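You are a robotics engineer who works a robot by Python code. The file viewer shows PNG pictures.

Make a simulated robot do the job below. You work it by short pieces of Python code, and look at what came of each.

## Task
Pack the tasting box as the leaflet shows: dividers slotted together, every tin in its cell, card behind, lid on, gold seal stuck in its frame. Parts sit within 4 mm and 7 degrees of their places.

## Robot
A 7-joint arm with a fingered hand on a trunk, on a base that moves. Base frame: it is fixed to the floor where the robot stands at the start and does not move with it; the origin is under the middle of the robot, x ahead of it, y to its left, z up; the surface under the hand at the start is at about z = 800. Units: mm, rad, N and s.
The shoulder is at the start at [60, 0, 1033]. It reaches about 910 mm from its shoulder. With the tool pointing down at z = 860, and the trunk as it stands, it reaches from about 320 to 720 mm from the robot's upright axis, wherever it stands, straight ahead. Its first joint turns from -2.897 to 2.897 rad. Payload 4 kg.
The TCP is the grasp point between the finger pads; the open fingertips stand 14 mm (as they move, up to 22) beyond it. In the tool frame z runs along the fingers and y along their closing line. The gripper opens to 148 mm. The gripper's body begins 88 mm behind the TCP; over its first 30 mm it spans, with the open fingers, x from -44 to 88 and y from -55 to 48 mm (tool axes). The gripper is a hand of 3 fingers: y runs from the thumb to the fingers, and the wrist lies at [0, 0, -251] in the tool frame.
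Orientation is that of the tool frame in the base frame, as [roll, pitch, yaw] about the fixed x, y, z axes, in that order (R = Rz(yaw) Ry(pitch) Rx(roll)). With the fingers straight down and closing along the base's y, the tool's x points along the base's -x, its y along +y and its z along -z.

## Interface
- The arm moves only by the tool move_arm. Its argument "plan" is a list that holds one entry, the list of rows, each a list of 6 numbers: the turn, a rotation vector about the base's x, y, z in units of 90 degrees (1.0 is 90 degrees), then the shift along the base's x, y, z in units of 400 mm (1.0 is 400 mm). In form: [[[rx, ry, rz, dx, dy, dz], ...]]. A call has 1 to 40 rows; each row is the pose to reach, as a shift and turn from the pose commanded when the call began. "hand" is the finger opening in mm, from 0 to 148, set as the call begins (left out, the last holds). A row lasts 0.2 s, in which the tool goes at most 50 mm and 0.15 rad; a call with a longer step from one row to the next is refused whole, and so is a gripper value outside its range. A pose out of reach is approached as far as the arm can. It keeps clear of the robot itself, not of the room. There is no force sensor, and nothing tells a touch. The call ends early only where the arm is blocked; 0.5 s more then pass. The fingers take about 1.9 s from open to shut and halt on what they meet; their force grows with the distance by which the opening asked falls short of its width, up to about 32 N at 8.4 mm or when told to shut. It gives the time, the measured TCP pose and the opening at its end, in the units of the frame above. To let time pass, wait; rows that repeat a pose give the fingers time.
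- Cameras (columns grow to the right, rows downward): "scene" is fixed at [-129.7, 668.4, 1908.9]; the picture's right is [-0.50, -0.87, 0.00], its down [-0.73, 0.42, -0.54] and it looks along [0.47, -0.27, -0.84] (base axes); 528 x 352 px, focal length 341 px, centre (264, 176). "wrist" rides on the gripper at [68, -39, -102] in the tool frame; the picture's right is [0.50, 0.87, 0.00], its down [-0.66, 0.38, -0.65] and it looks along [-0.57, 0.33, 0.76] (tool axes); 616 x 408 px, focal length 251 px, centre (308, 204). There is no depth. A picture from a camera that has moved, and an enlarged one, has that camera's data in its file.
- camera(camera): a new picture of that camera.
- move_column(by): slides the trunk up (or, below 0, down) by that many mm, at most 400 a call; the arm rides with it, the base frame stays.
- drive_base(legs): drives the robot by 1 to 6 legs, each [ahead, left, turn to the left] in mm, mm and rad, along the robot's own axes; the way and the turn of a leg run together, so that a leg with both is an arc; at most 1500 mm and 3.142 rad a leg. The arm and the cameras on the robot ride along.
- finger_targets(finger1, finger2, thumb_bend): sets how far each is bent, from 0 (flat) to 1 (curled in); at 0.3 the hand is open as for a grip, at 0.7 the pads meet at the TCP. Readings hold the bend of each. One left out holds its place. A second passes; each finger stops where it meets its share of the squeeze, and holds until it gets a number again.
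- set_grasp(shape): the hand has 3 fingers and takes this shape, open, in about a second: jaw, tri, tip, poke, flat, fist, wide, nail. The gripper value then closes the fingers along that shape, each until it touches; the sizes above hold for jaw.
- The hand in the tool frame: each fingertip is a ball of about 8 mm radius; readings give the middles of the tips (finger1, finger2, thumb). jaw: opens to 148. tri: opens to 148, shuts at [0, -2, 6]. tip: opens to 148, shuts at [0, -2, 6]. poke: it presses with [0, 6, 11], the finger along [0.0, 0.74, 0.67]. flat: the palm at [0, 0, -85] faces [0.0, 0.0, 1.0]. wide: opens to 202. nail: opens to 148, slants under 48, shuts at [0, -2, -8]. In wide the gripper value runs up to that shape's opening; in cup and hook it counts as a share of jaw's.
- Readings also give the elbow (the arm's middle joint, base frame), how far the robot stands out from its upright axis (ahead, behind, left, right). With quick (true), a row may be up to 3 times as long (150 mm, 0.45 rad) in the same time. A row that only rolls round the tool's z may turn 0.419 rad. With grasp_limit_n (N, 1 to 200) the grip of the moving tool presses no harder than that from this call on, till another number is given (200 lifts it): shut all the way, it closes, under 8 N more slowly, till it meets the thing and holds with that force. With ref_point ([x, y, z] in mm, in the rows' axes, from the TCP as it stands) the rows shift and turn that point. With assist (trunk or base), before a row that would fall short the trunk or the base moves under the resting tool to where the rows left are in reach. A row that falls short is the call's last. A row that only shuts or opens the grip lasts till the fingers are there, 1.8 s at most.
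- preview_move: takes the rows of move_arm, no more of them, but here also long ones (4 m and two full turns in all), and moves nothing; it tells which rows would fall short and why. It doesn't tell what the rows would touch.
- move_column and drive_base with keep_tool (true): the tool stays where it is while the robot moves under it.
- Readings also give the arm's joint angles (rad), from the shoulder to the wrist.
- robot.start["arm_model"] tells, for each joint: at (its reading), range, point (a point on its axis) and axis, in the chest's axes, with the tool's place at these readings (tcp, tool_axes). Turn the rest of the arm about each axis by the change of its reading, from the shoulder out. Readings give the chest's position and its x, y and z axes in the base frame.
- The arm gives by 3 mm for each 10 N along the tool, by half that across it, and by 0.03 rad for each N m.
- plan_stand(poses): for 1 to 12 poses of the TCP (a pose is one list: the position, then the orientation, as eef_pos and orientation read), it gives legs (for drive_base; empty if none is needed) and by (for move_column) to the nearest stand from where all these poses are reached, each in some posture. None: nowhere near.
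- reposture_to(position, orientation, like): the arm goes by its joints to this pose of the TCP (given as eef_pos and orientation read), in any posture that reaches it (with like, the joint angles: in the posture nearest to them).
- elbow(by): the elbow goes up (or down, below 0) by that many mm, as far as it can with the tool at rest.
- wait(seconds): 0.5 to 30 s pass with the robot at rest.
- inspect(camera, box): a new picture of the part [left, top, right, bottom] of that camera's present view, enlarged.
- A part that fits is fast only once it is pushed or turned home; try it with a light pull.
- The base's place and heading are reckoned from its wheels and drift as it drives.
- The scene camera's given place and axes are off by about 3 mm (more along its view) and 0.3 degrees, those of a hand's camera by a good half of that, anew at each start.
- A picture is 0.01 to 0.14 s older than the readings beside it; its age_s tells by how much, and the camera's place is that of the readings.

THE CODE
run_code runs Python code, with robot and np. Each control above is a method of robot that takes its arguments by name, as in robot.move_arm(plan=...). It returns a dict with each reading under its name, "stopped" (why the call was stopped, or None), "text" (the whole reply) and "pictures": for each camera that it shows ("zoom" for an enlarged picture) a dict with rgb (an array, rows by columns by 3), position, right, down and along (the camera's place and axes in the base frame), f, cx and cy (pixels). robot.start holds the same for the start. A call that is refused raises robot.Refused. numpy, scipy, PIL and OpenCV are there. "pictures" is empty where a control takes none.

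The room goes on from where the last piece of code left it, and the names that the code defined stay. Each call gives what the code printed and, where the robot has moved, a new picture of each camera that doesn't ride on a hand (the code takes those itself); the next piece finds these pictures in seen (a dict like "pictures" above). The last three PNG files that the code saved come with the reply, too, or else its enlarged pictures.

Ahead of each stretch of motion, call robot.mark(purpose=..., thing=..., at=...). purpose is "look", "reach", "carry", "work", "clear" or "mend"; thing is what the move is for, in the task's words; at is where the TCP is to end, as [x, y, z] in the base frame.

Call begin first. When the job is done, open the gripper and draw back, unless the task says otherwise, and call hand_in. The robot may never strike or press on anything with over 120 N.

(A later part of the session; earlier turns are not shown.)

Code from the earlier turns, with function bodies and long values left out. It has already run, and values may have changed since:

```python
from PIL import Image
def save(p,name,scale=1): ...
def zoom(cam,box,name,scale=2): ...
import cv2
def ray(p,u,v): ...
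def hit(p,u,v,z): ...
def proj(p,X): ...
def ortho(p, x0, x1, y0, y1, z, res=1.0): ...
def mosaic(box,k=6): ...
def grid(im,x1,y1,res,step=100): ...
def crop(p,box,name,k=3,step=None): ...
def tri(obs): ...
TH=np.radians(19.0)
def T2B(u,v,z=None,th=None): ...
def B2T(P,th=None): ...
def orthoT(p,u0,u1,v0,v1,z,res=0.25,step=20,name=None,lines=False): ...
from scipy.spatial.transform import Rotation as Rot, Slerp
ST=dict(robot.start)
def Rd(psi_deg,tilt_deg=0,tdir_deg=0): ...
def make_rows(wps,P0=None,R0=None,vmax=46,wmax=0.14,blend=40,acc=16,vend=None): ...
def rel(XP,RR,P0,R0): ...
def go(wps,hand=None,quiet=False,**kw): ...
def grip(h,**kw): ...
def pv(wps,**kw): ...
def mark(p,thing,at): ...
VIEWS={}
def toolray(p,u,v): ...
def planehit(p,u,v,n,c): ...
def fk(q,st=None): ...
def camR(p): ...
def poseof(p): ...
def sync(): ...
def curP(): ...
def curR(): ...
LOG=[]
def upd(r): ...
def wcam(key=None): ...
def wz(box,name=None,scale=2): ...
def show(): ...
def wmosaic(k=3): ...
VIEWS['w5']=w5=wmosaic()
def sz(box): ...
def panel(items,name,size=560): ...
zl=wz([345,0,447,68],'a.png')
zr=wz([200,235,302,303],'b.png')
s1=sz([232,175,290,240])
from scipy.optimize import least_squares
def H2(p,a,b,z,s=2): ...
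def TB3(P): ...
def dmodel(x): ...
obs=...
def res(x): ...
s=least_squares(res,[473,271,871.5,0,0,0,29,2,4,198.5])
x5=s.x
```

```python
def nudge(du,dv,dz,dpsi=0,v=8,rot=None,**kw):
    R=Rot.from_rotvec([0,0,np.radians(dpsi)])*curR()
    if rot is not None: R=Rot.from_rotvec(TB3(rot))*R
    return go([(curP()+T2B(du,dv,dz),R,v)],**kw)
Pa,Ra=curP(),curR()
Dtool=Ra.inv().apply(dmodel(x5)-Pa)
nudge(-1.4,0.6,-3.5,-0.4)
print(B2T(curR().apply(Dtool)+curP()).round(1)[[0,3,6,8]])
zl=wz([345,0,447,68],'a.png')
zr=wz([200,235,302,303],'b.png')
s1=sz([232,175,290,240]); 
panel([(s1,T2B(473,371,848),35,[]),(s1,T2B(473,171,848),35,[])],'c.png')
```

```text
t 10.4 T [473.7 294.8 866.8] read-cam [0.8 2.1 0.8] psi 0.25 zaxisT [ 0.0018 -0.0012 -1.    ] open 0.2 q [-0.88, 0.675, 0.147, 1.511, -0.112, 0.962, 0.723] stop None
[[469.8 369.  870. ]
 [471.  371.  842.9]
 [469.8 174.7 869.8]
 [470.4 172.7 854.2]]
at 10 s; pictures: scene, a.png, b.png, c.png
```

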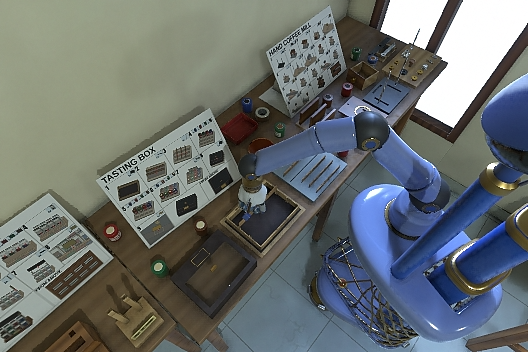

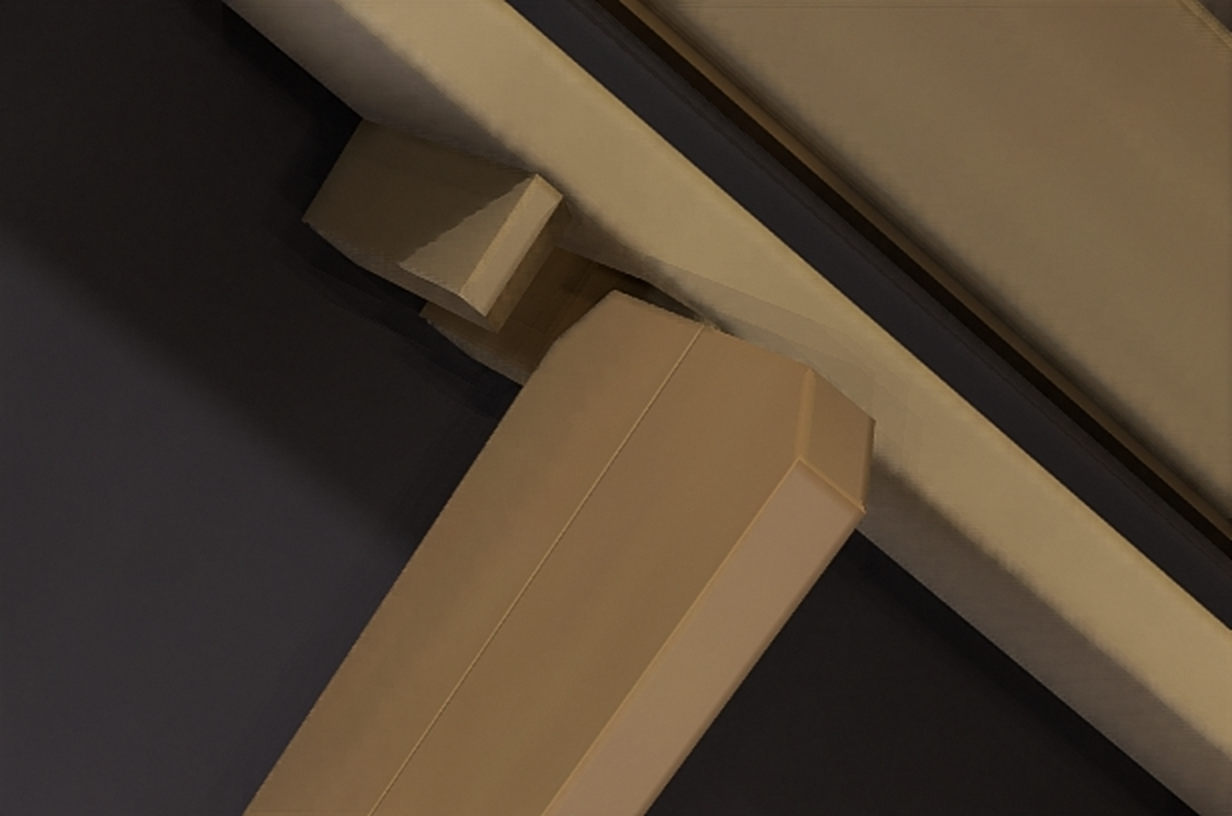

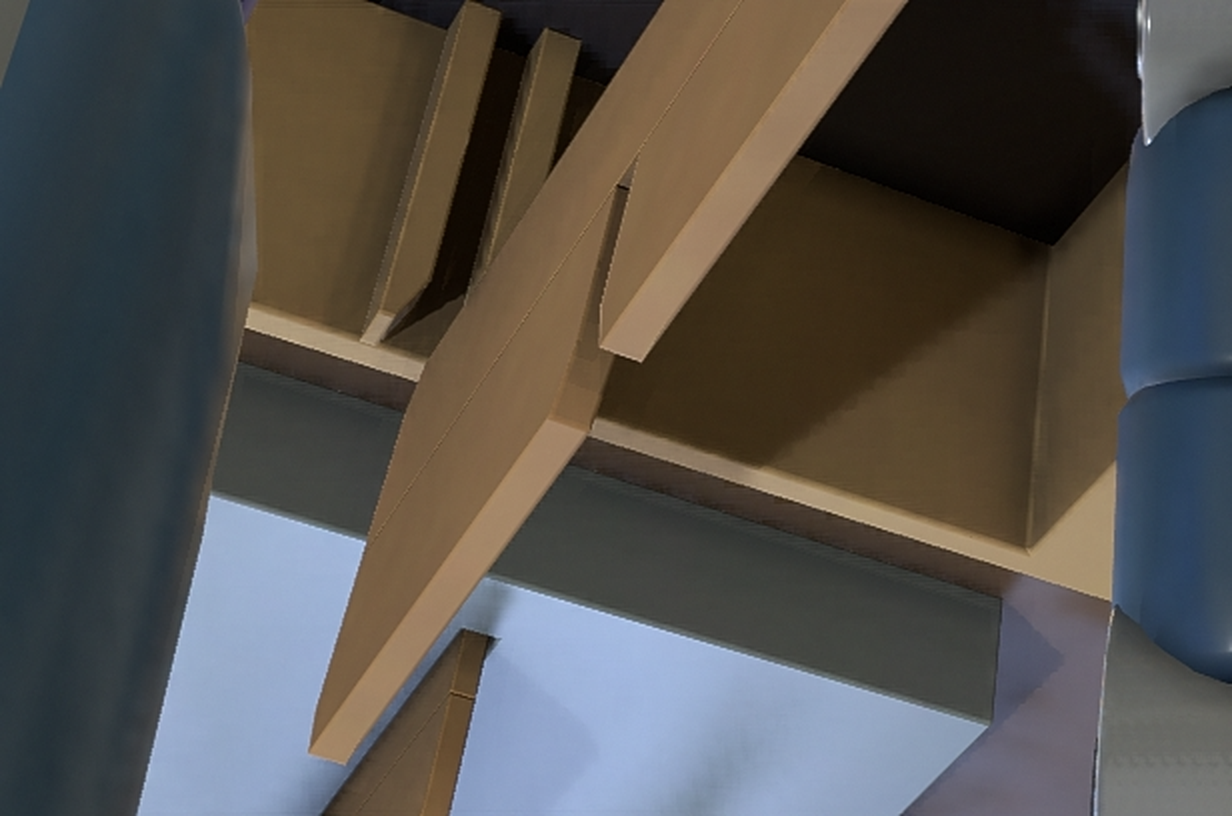

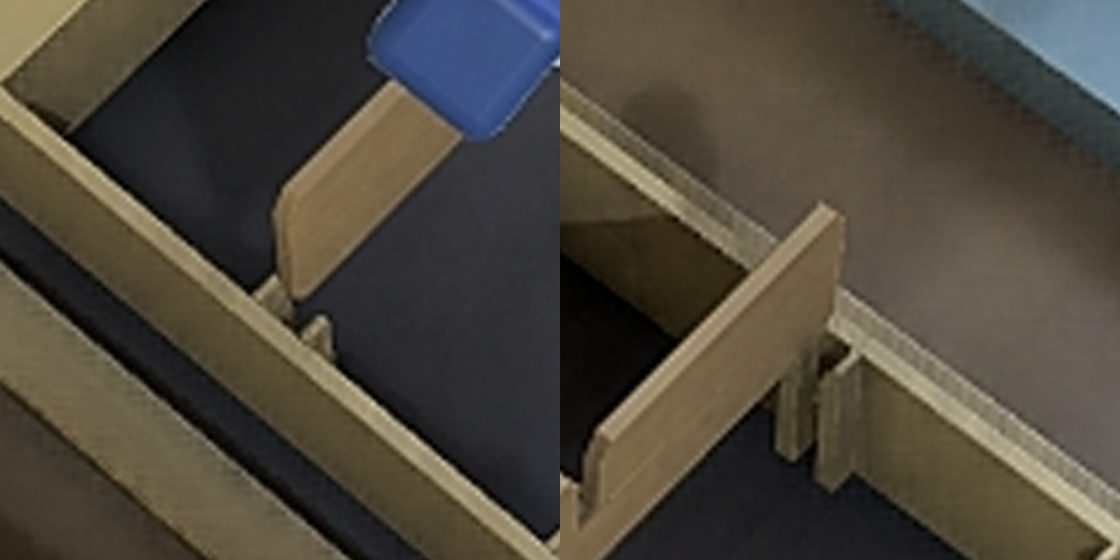

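```python
z=838.3
print(' left rib',[H2(zl,*q,z) for q in[(538,175),(562,197),(486,316)]],' right rib',[H2(zr,*q,z) for q in[(361,340),(376,345),(393,316)]],'BR',H2(zr,1028,550,z))
for l in LOG: print(B2T(l[2]).round(1),B2T(l[0]-l[2]).round(1),(B2T((Rot.from_euler('xyz',l[1])*l[3].inv()).as_rotvec())*1000).round(1))
```

```text
left rib [array([467.74, 372.47, 838.3 ]), array([468.88, 372.43, 838.3 ]), array([468.89, 368.51, 838.3 ])]  right rib [array([466.26, 172.99, 838.3 ]), array([467.39, 172.95, 838.3 ]), array([467.3 , 176.88, 838.3 ])] BR [520.07 172.69 838.3 ]
[467.8  24.5 834.6] [-0.1  3.8  0.3] [ 2.1  1.9 -2.1]
[467.3  24.6 834.8] [-0.1  3.8  0.3] [ 2.   2.1 -2.3]
[467.3  24.8 883.1] [ 1.   1.5 -0.8] [ 2.4  0.6 -0.9]
[474.7 293.8 870.3] [ 2.   1.  -0.1] [ 1.9  0.6 -0.9]
[473.7 294.8 866.8] [0.8 2.1 0.8] [ 0.2  1.2 -1.7]
at 10 s; pictures: none, as the robot has not moved
```

```python
P=curP(); R2=Rot.from_rotvec([0,0,np.radians(-0.45)])*curR()
go([(P+T2B(-0.3,0.4,-4),R2,5),(P+T2B(0.2,0.5,-31),R2,8)],blend=1)
print(ST['fingertips'])
VIEWS['w6']=w6=wmosaic(); save(w6,'a.png',0.7)
zl=wz([345,0,447,68],'b.png')
s1=sz([232,175,290,240]); 
panel([(s1,T2B(473,371,835),35,[]),(s1,T2B(473,171,835),35,[])],'c.png')
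```

```text
t 11.7 T [473.9 295.4 836.3] read-cam [ 2.   2.2 -1.3] psi -0.25 zaxisT [ 0.     -0.0034 -1.    ] open 0.3 q [-0.887, 0.726, 0.138, 1.524, -0.117, 0.899, 0.737] stop None
[[5.3, 5.8, 5.1], [-5.2, 5.1, 5.4], [-0.1, -8.0, 6.1]]
at 12 s; pictures: scene, a.png, b.png, c.png
```

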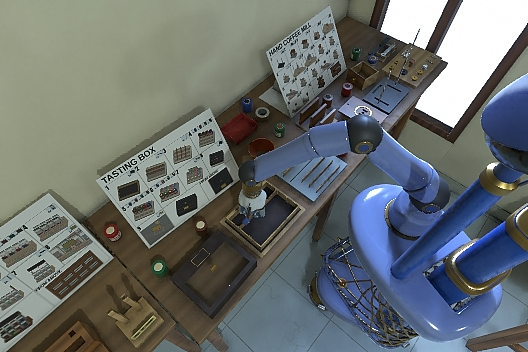

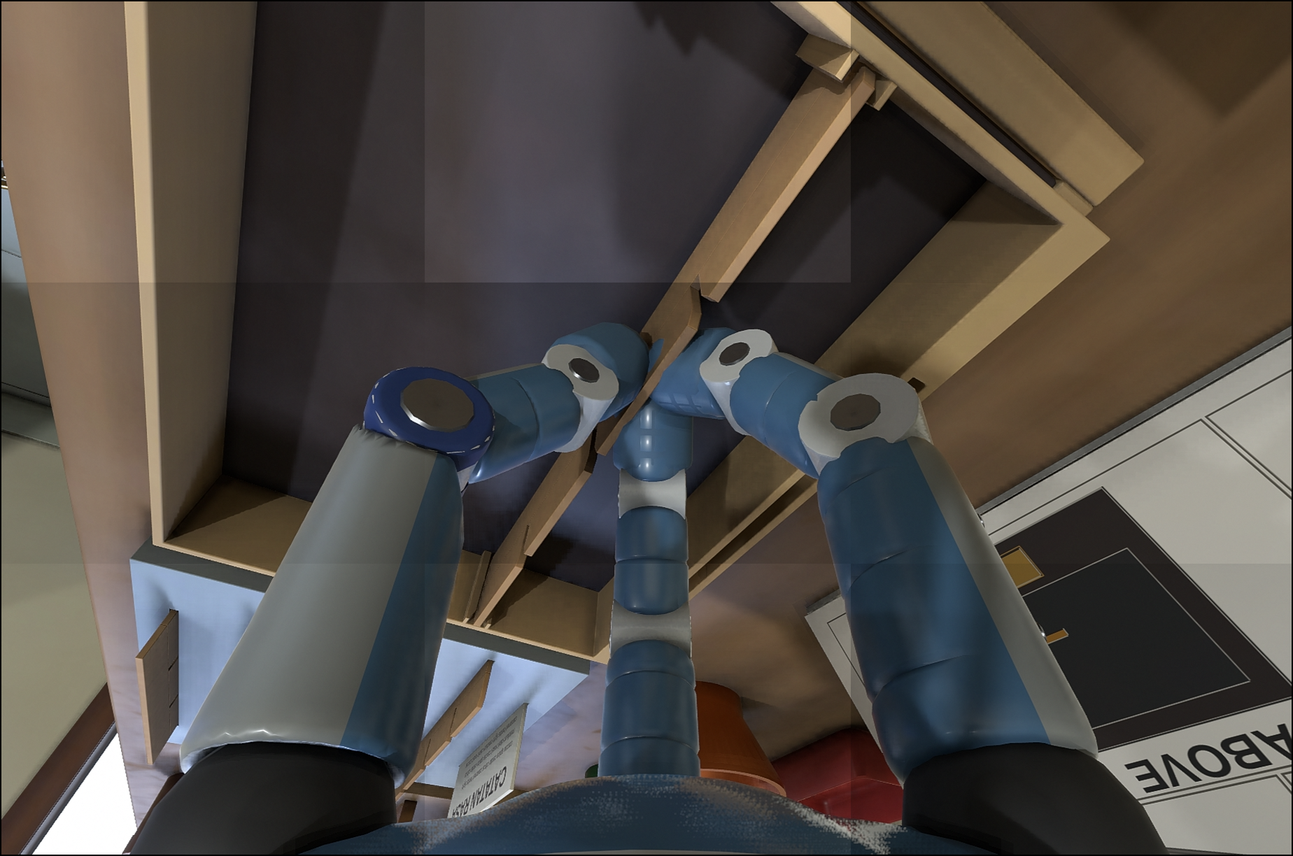

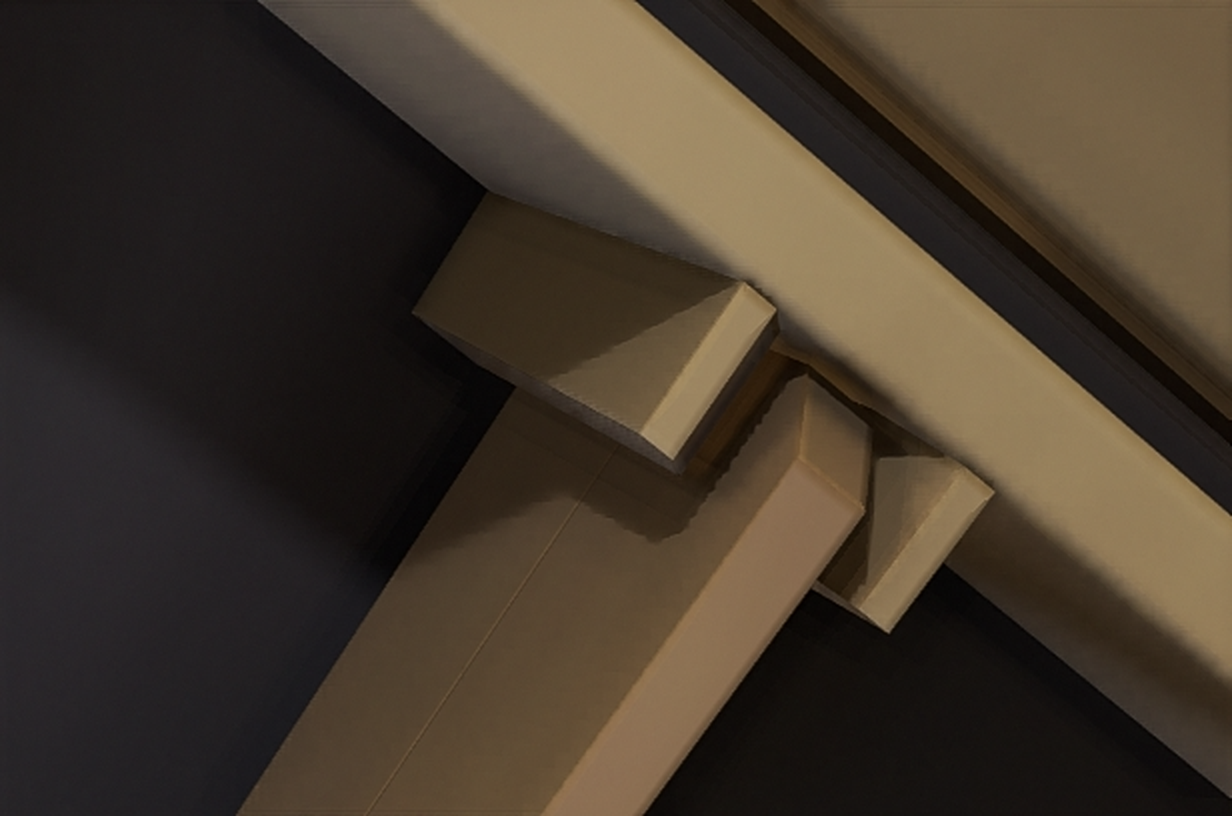

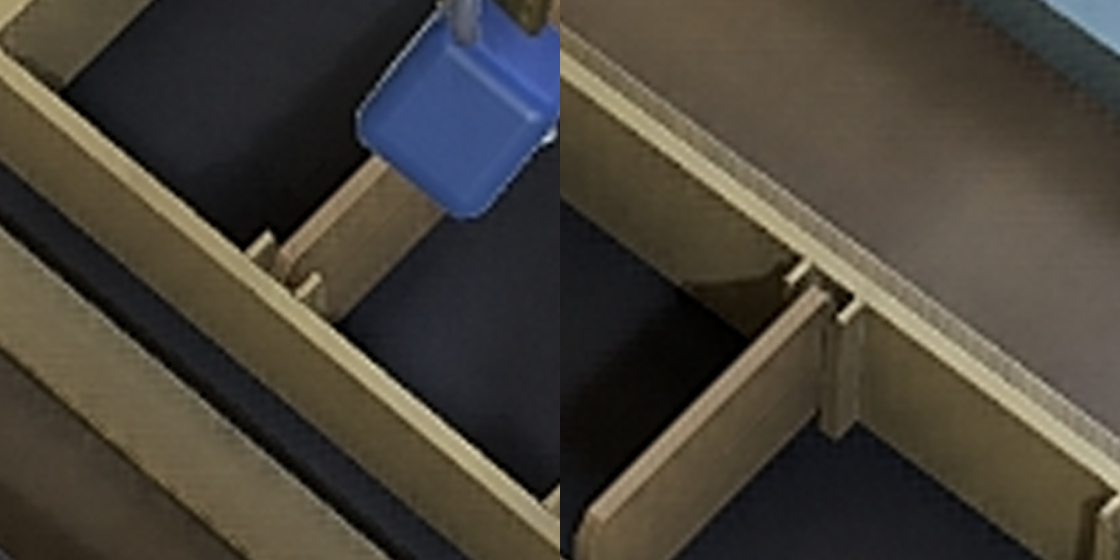

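```python
def release(h):
    r=upd(robot.move_arm(plan=[[[0]*6]],hand=h)); return r
mark('clear','long divider',curP()+[0,0,45])
release(20); print(ST['time'],ST['opening'])
P=curP()
mark('reach','long divider',T2B(501,26,835))
go([(P+[0,0,50],None),(T2B(501,26,886),Rd(0)),(T2B(501,26,858),None,14)],blend=20)
VIEWS['w7']=w7=wmosaic(); save(w7,'a.png',0.7)
_=orthoT(w7,400,560,-110,140,837,0.25,20,'b.png')
print(ST['fingertips'])
zoom('scene',[215,175,325,258],'c.png')
```

```text
12.9 20.3
t 15.5 T [501.5  27.2 858.3] read-cam [-0.1 -0.2 -0.2] psi -0.17 zaxisT [ 0.0017 -0.0011 -1.    ] open 20.7 q [-0.365, 0.496, 0.089, 1.861, -0.059, 0.787, 0.161] stop None
[[14.4, 8.7, 6.6], [-15.4, 9.4, 6.0], [0.2, -18.2, 5.9]]
at 16 s; pictures: scene, a.png, b.png, c.png
```

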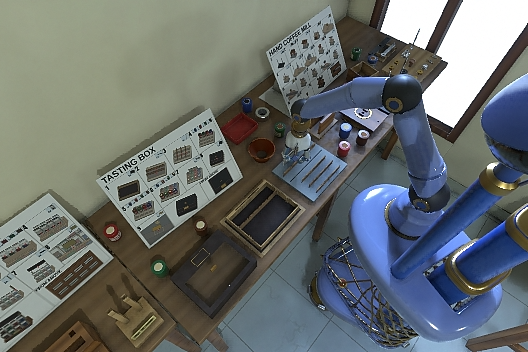

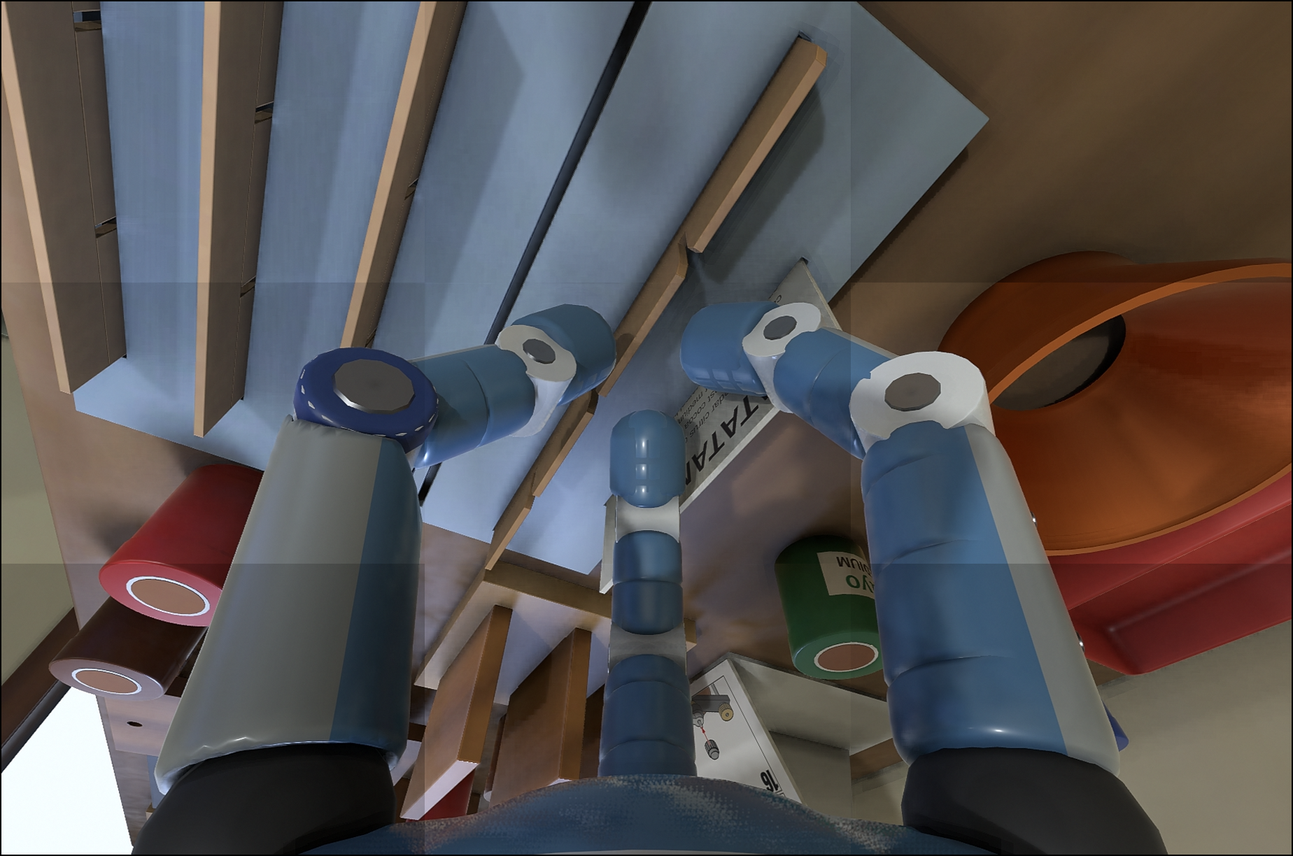

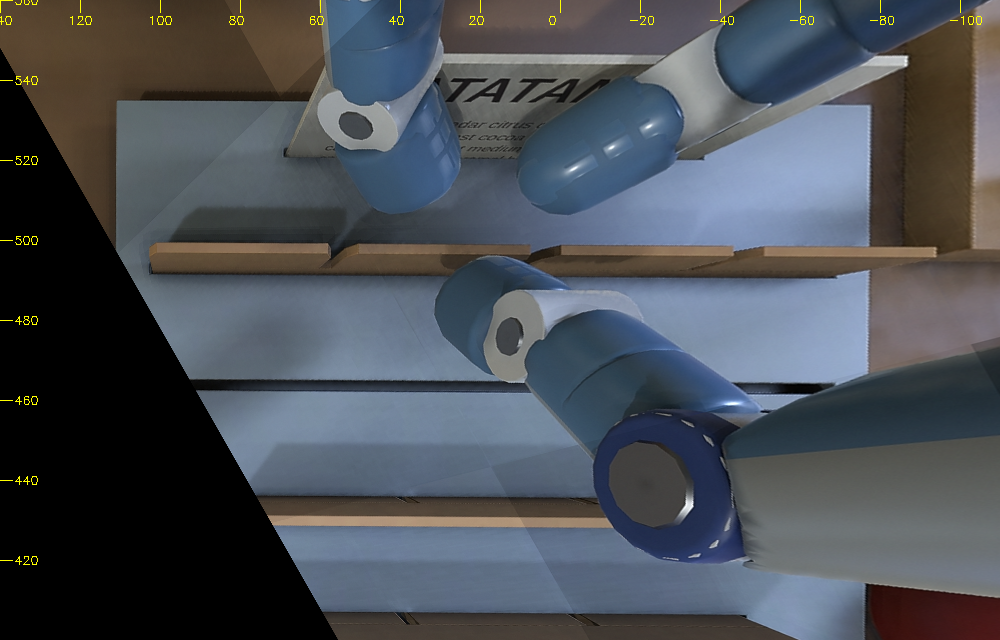

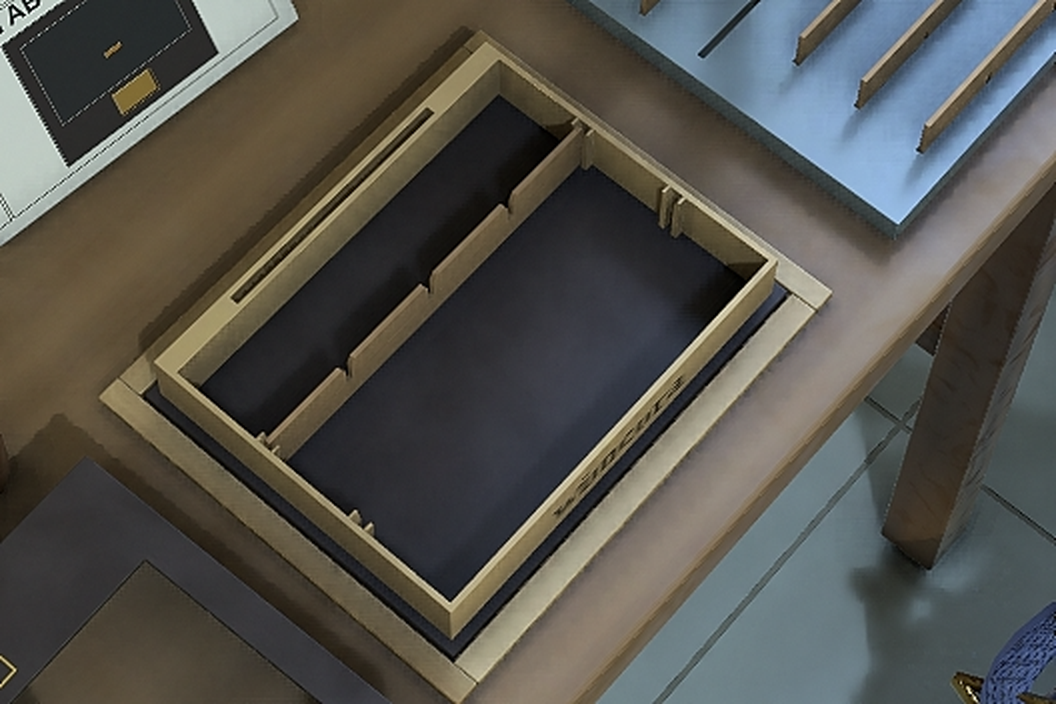

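```python
nudge(-0.5,0,-23.5,v=10)
w8=wmosaic(); save(w8,'c.png',0.7)
mark('carry','long divider',T2B(423,295,836))
grip(0,grasp_limit_n=15)
P=curP()
go([(P+[0,0,15],None,10),(P+[0,0,52],None),(T2B(423.3,294.8,886),Rd(-0.2)),(T2B(423.3,294.8,871),None,10)],blend=[5,20,12])
VIEWS['w9']=w9=wmosaic()
zl=wz([345,0,447,68],'a.png')
zr=wz([200,235,302,303],'b.png')
print(ST['fingertips'])
```

```text
t 16.5 T [499.1  26.  833.4] read-cam [2.9 0.8 1. ] psi -0.27 zaxisT [ 0.0011 -0.0021 -1.    ] open 20.7 q [-0.37, 0.543, 0.086, 1.874, -0.066, 0.728, 0.166] stop None
opening 0.8 tips [[5.8, 3.6, 6.2], [-5.7, 4.0, 6.0], [-0.3, -9.4, 6.5]] stop None
t 20.7 T [425.5 295.1 871.6] read-cam [ 2.3  1.9 -0.9] psi -0.26 zaxisT [-0.0054  0.0024 -1.    ] open 2.1 q [-0.906, 0.576, 0.175, 1.679, -0.113, 0.897, 0.799] stop None
[[4.9, 3.4, 4.1], [-4.7, 4.2, 5.1], [-0.2, -9.2, 6.1]]
at 21 s; pictures: scene, c.png, a.png, b.png
```

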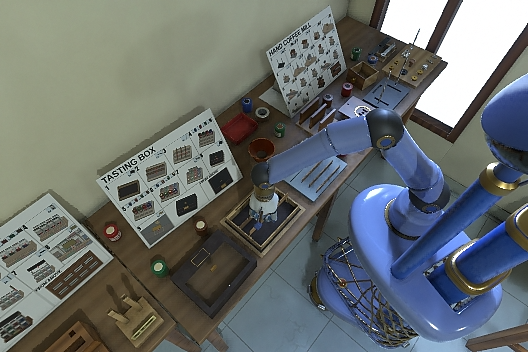

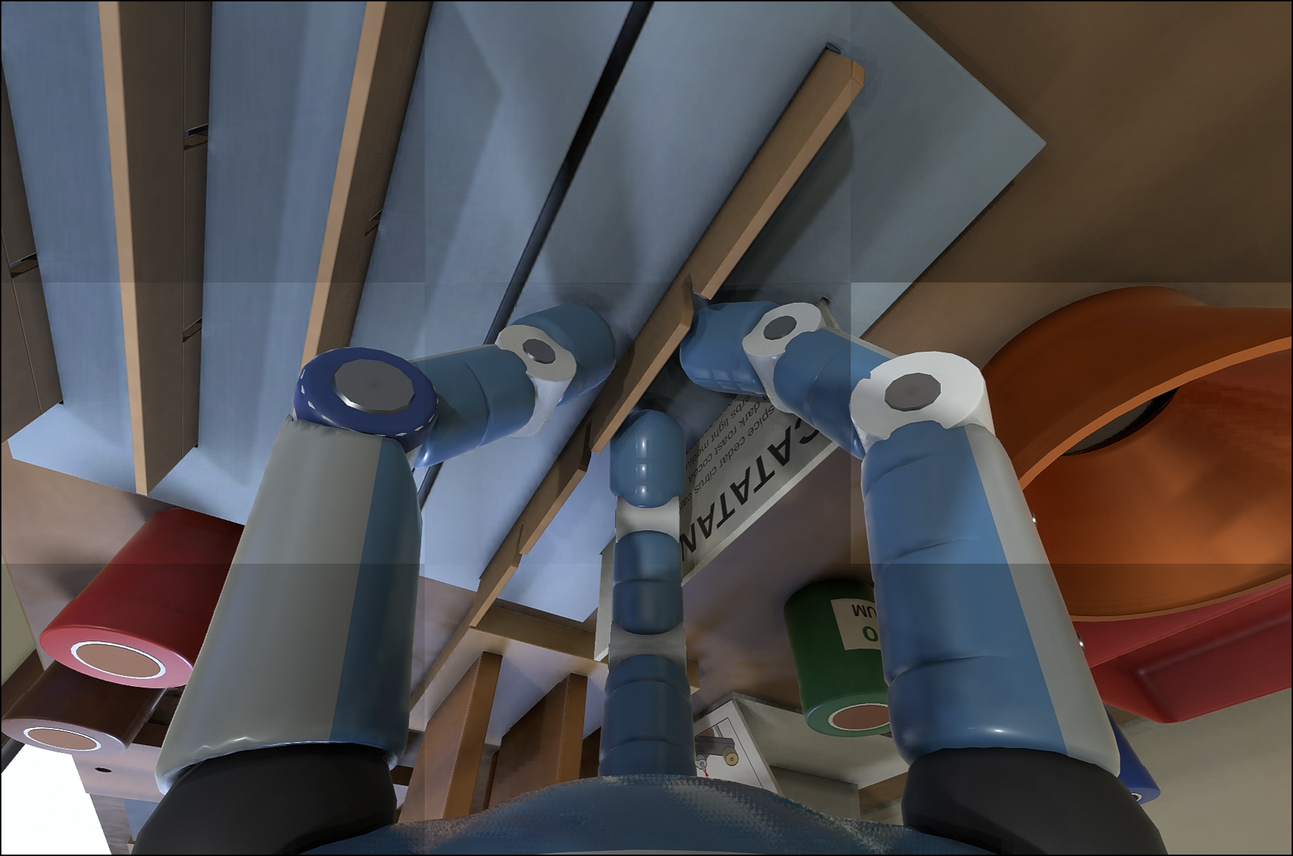

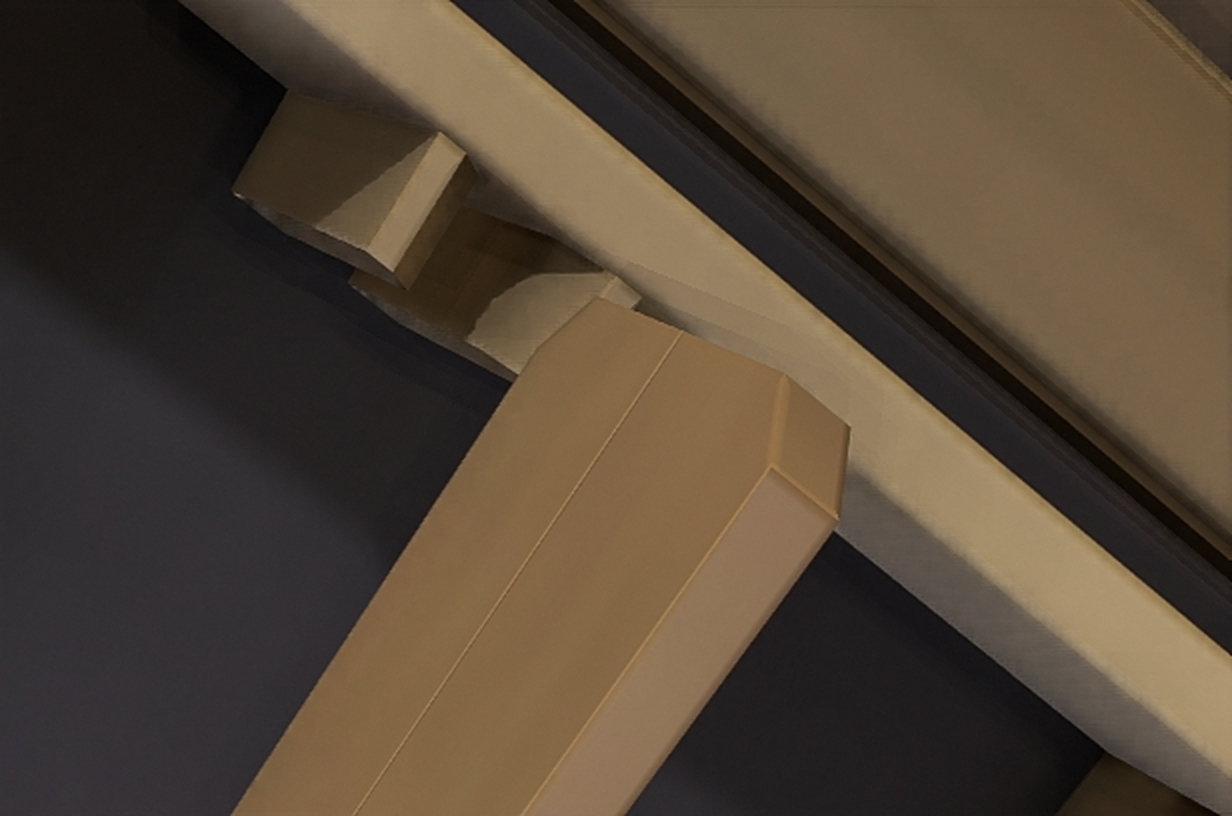

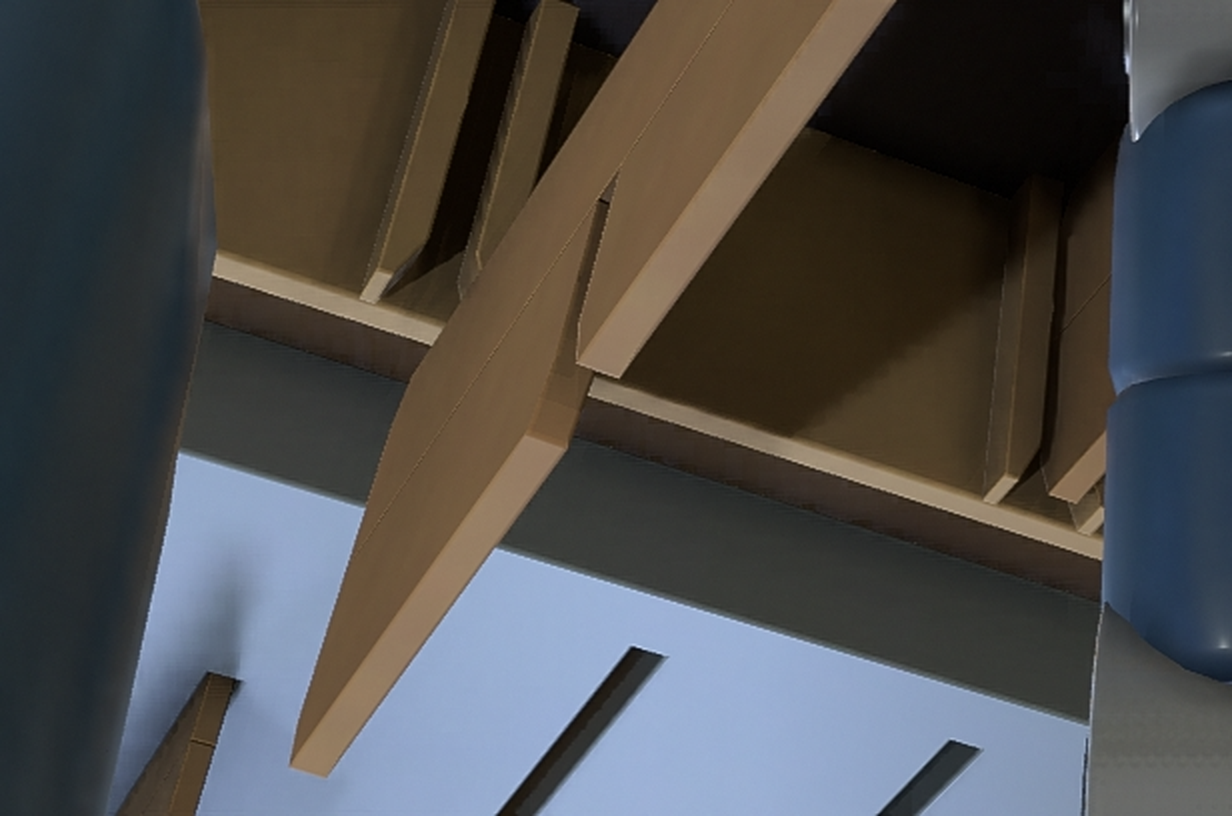

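```python
obs=[(zl,772,466),(zl,784,374),(zl,683,331),(zl,597,297),(zl,838,518),(zl,850,427),(zr,290,766),(zr,326,777),(zr,351,557),(zr,577,362),(zr,527,434),(zr,599,198)]
def res(x):
    P=dmodel(np.r_[x,x5[6:]]); return np.concatenate([proj(p,P[i])*2-[a,b] for i,(p,a,b) in enumerate(obs)])
s=least_squares(res,[423,271,874,0,0,0]); print(s.x.round(3)); print(s.fun.round(1))
x9=np.r_[s.x,x5[6:]]; print(B2T(dmodel(x9)).round(1)[[0,3,6,8]])
for z in(838.3,839.3):
  print(' left rib',[H2(zl,*q,z) for q in[(442,131),(467,153),(614,276),(640,298)]],' right rib',[H2(zr,*q,z) for q in[(360,298),(376,303),(984,500),(997,504),(1079,530),(1092,534)]])
```

```text
[ 4.21923e+02  2.71567e+02  8.75949e+02  8.00000e-03 -4.60000e-02
 -8.00000e-03]
[-6.9 -5.6 -6.3 -6.3 -3.7 -1.6  1.1  0.8  8.8  8.3  7.2  5.9 -2.  -1.5
  6.9  1.7 -2.   7.9 -2.7 -1.1 -2.2 -3.2  2.2 -5.3]
[[421.2 368.7 876.6]
 [422.5 370.9 849.6]
 [419.6 174.5 875.1]
 [420.3 172.6 859.5]]
 left rib [array([417.49, 372.57, 838.3 ]), array([418.68, 372.53, 838.3 ]), array([425.75, 372.42, 838.3 ]), array([427.04, 372.39, 838.3 ])]  right rib [array([416.09, 171.81, 838.3 ]), array([417.31, 171.82, 838.3 ]), array([467.06, 171.27, 838.3 ]), array([468.2 , 171.29, 838.3 ]), array([475.46, 171.28, 838.3 ]), array([476.61, 171.29, 838.3 ])]
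 left rib [array([417.27, 372.5 , 839.3 ]), array([418.45, 372.46, 839.3 ]), array([425.47, 372.35, 839.3 ]), array([426.74, 372.33, 839.3 ])]  right rib [array([415.88, 173.22, 839.3 ]), array([417.08, 173.23, 839.3 ]), array([466.48, 172.69, 839.3 ]), array([467.6, 172.7, 839.3]), array([474.8 , 172.69, 839.3 ]), array([475.95, 172.71, 839.3 ])]
at 21 s; pictures: none, as the robot has not moved
```

```python
P=curP(); R2=Rot.from_rotvec(TB3([-0.004,0,0]))*curR()
go([(P+T2B(-1.5,0.3,-3),R2,4),(P+T2B(-1.4,0.3,-12),R2,6),(P+T2B(-0.6,0.3,-37),R2,8)],blend=1)
print(ST['fingertips'])
VIEWS['w10']=w10=wmosaic(); save(w10,'a.png',0.7)
s1=sz([232,175,300,250]); 
panel([(s1,T2B(422,371,835),35,[]),(s1,T2B(422,171,835),35,[])],'c.png')
```

```text
t 22.3 T [424.5 295.6 834.4] read-cam [1.1 0.8 0.3] psi -0.26 zaxisT [-0.006   0.0016 -1.    ] open 2.6 q [-0.915, 0.637, 0.166, 1.705, -0.126, 0.813, 0.808] stop None
[[4.9, 3.4, 4.1], [-4.7, 4.2, 5.1], [-0.2, -9.2, 6.1]]
at 22 s; pictures: scene, a.png, c.png
```

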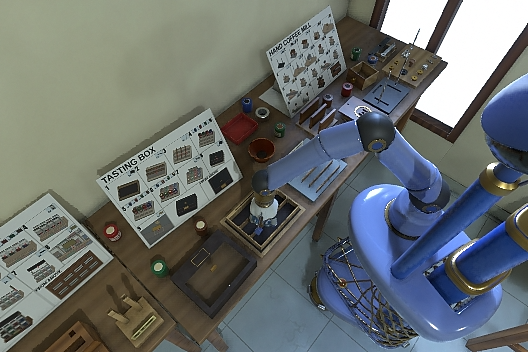

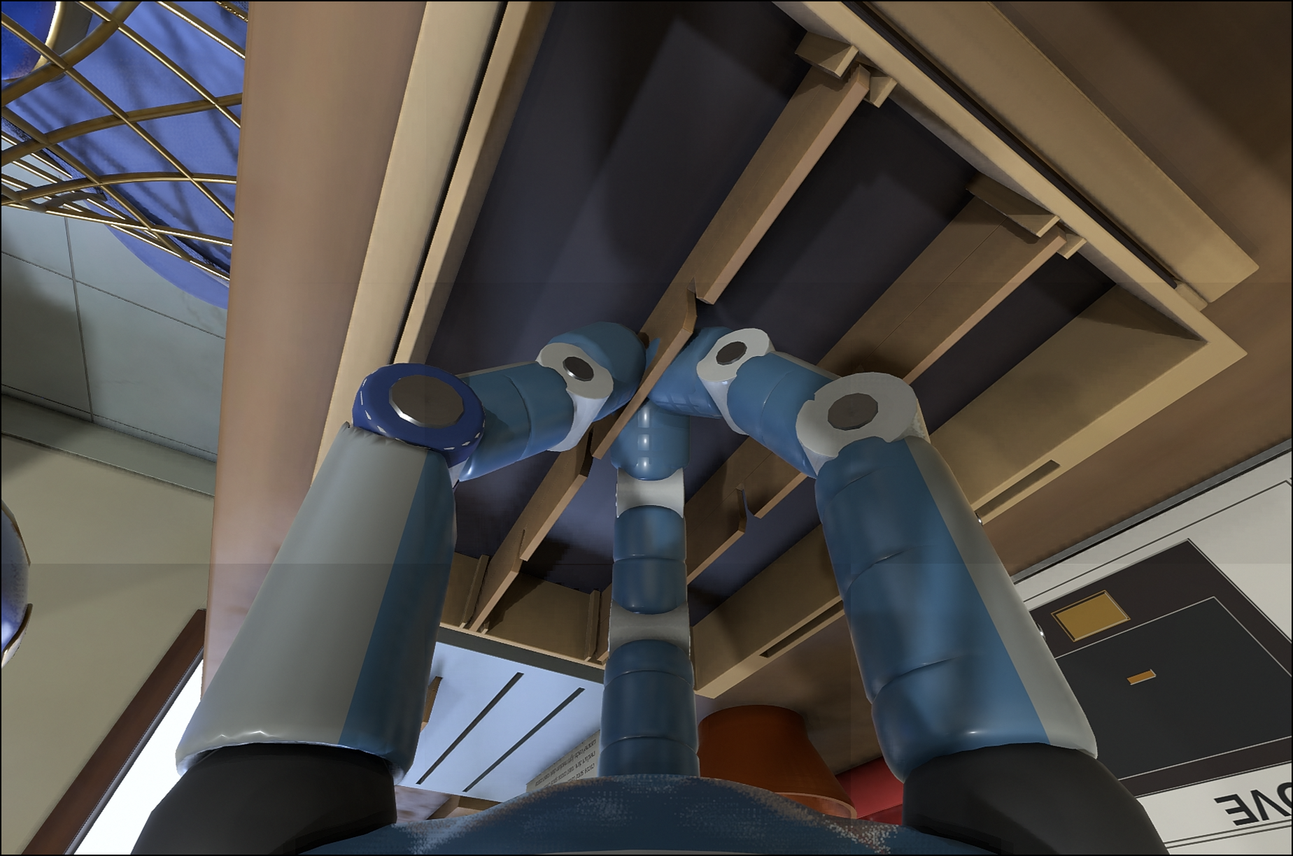

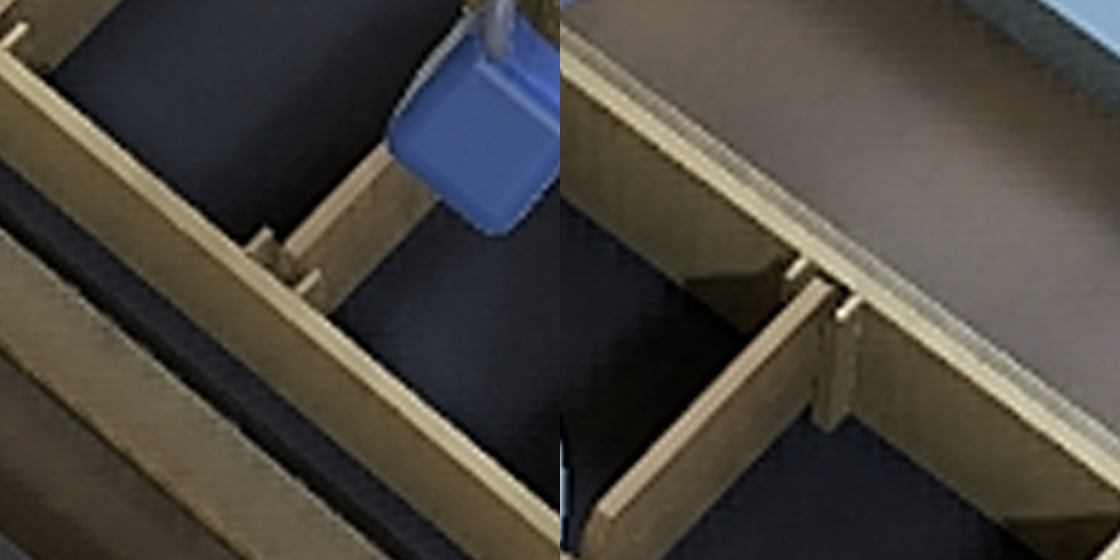

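```python
mark('clear','long divider',curP()+[0,0,45])
release(20)
P=curP()
mark('reach','short divider',T2B(365,3,837))
go([(P+[0,0,48],None),(T2B(365,3,882),Rd(-0.2)),(T2B(365,3,858),None,14)],blend=20)
VIEWS['w11']=w=wmosaic(); save(w,'a.png',0.7)
_=orthoT(w,320,460,-110,110,837,0.2,20,'b.png')
zoom('scene',[215,175,325,258],'c.png')
```

```text
t 26.2 T [363.    2.6 857.7] read-cam [0.5 1.3 1.1] psi -0.09 zaxisT [ 0.0039 -0.0053 -1.    ] open 20.4 q [-0.37, 0.182, 0.044, 2.368, -0.023, 0.586, 0.105] stop None
at 26 s; pictures: scene, a.png, b.png, c.png
```

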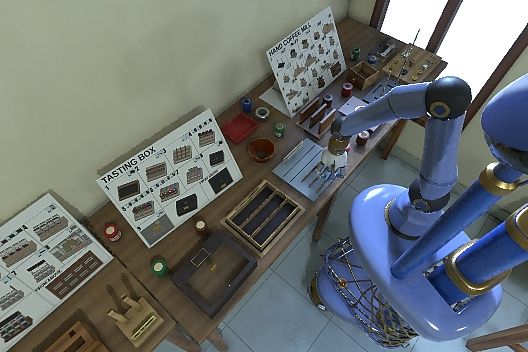

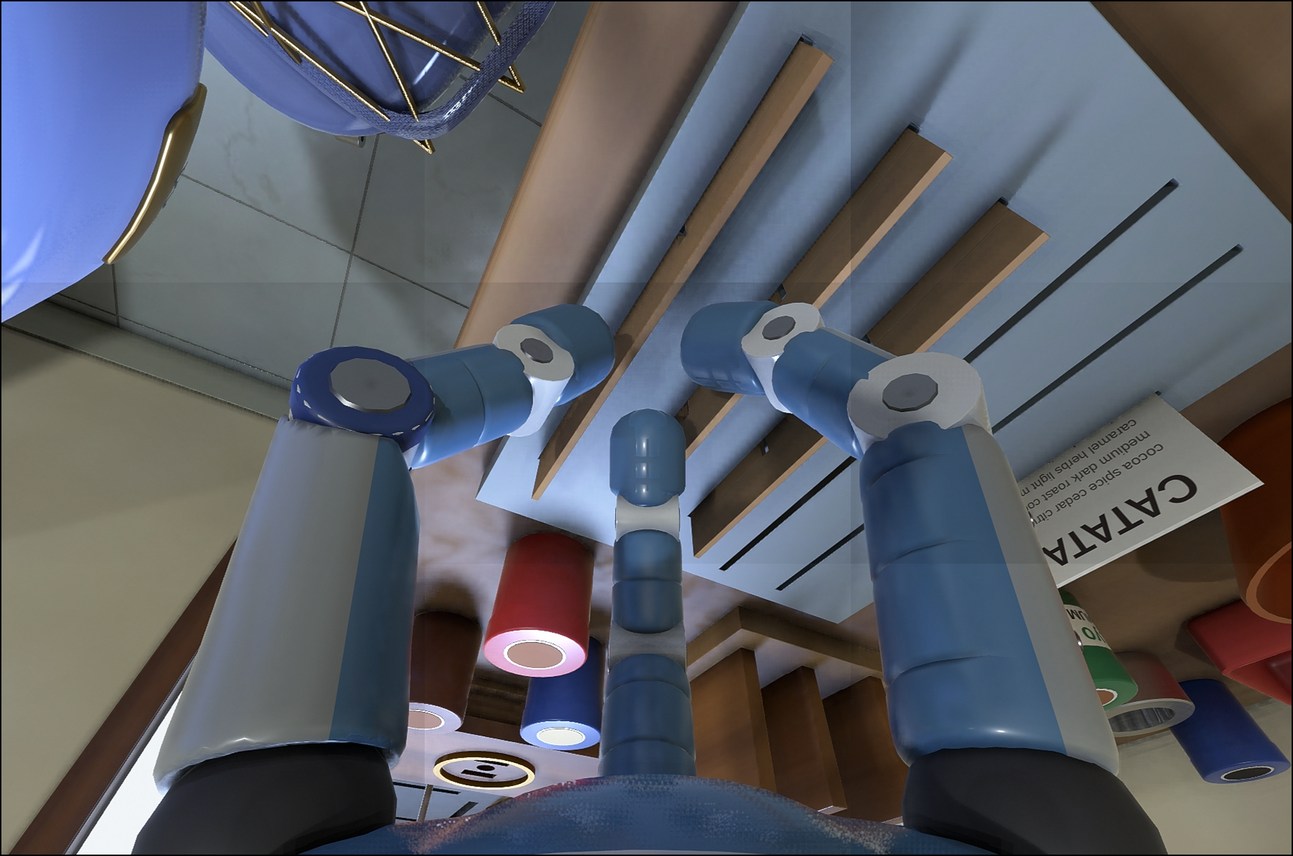

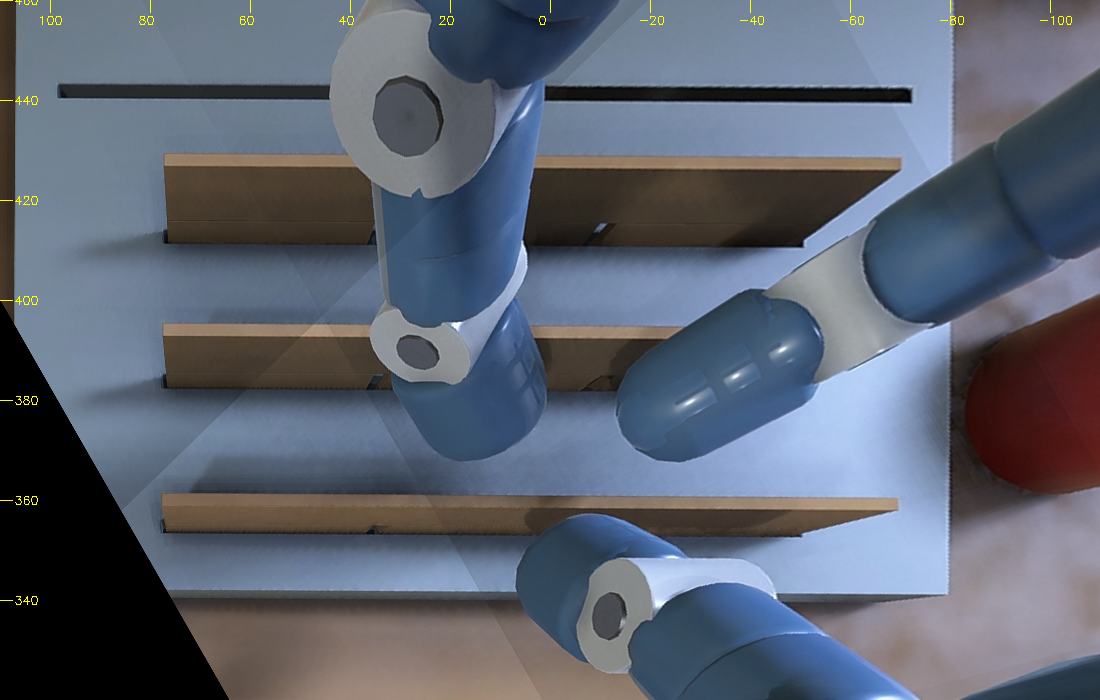

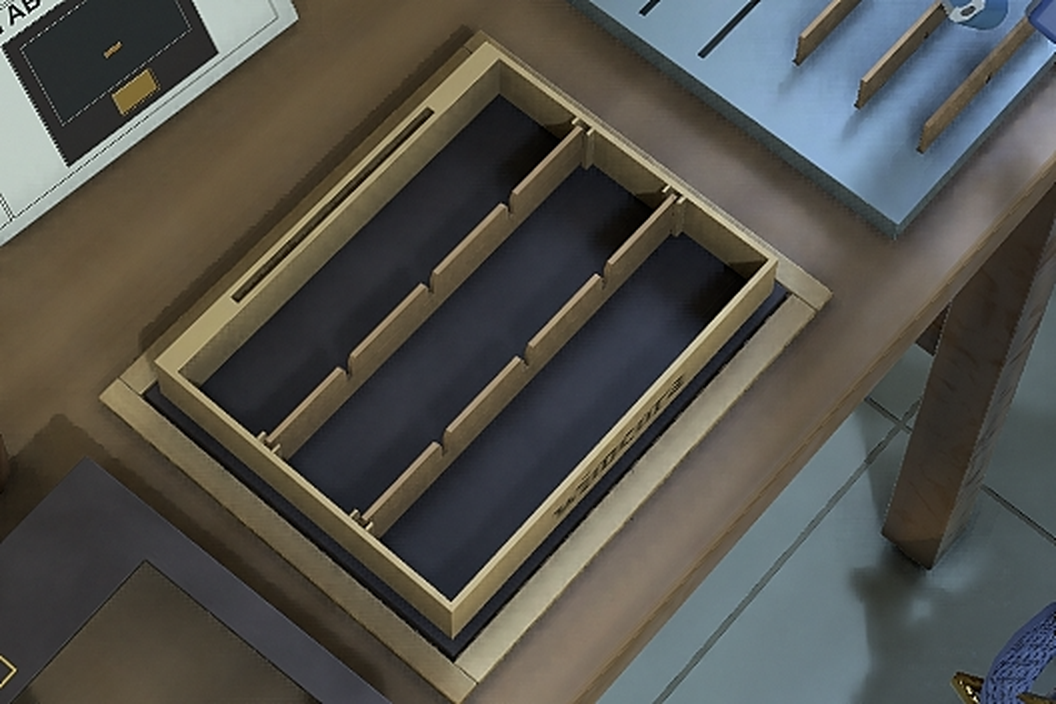

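```python
nudge(-0.3,1.0,-21,v=10)
w=wmosaic(); _=orthoT(w,320,460,-110,110,837,0.2,20,'c.png')
mark('carry','short divider',T2B(447,325,838))
grip(0,grasp_limit_n=15)
P=curP()
go([(P+[0,0,15],None,10),(P+[0,0,52],None),(T2B(447,325.3,890),Rd(89.6)),(T2B(447,325.3,873),None,10)],blend=[5,15,12])
VIEWS['w12']=w=wmosaic(); save(w,'a.png',0.7)
_=orthoT(w,360,540,230,390,838.3,0.16,20,'b.png')
print(ST['fingertips'])
```

```text
t 27.3 T [364.2   2.5 837.7] read-cam [ 0.1  1.8 -0.4] psi -0.18 zaxisT [ 0.0049 -0.0082 -1.    ] open 20.4 q [-0.375, 0.243, 0.042, 2.381, -0.031, 0.515, 0.117] stop None
opening 2.4 tips [[6.6, 3.6, 5.0], [-6.3, 3.8, 4.5], [-0.1, -8.4, 6.3]] stop None
t 32.6 T [449.6 328.6 872.1] read-cam [-1.7  0.7 -2. ] psi 89.71 zaxisT [-1.6e-03 -6.0e-04 -1.0e+00] open 2.8 q [-0.78, 0.705, 0.414, 1.499, -0.311, 1.005, -0.623] stop None
[[4.4, 3.6, 4.6], [-5.4, 4.1, 5.1], [-0.1, -8.4, 6.3]]
at 33 s; pictures: scene, c.png, a.png, b.png
```

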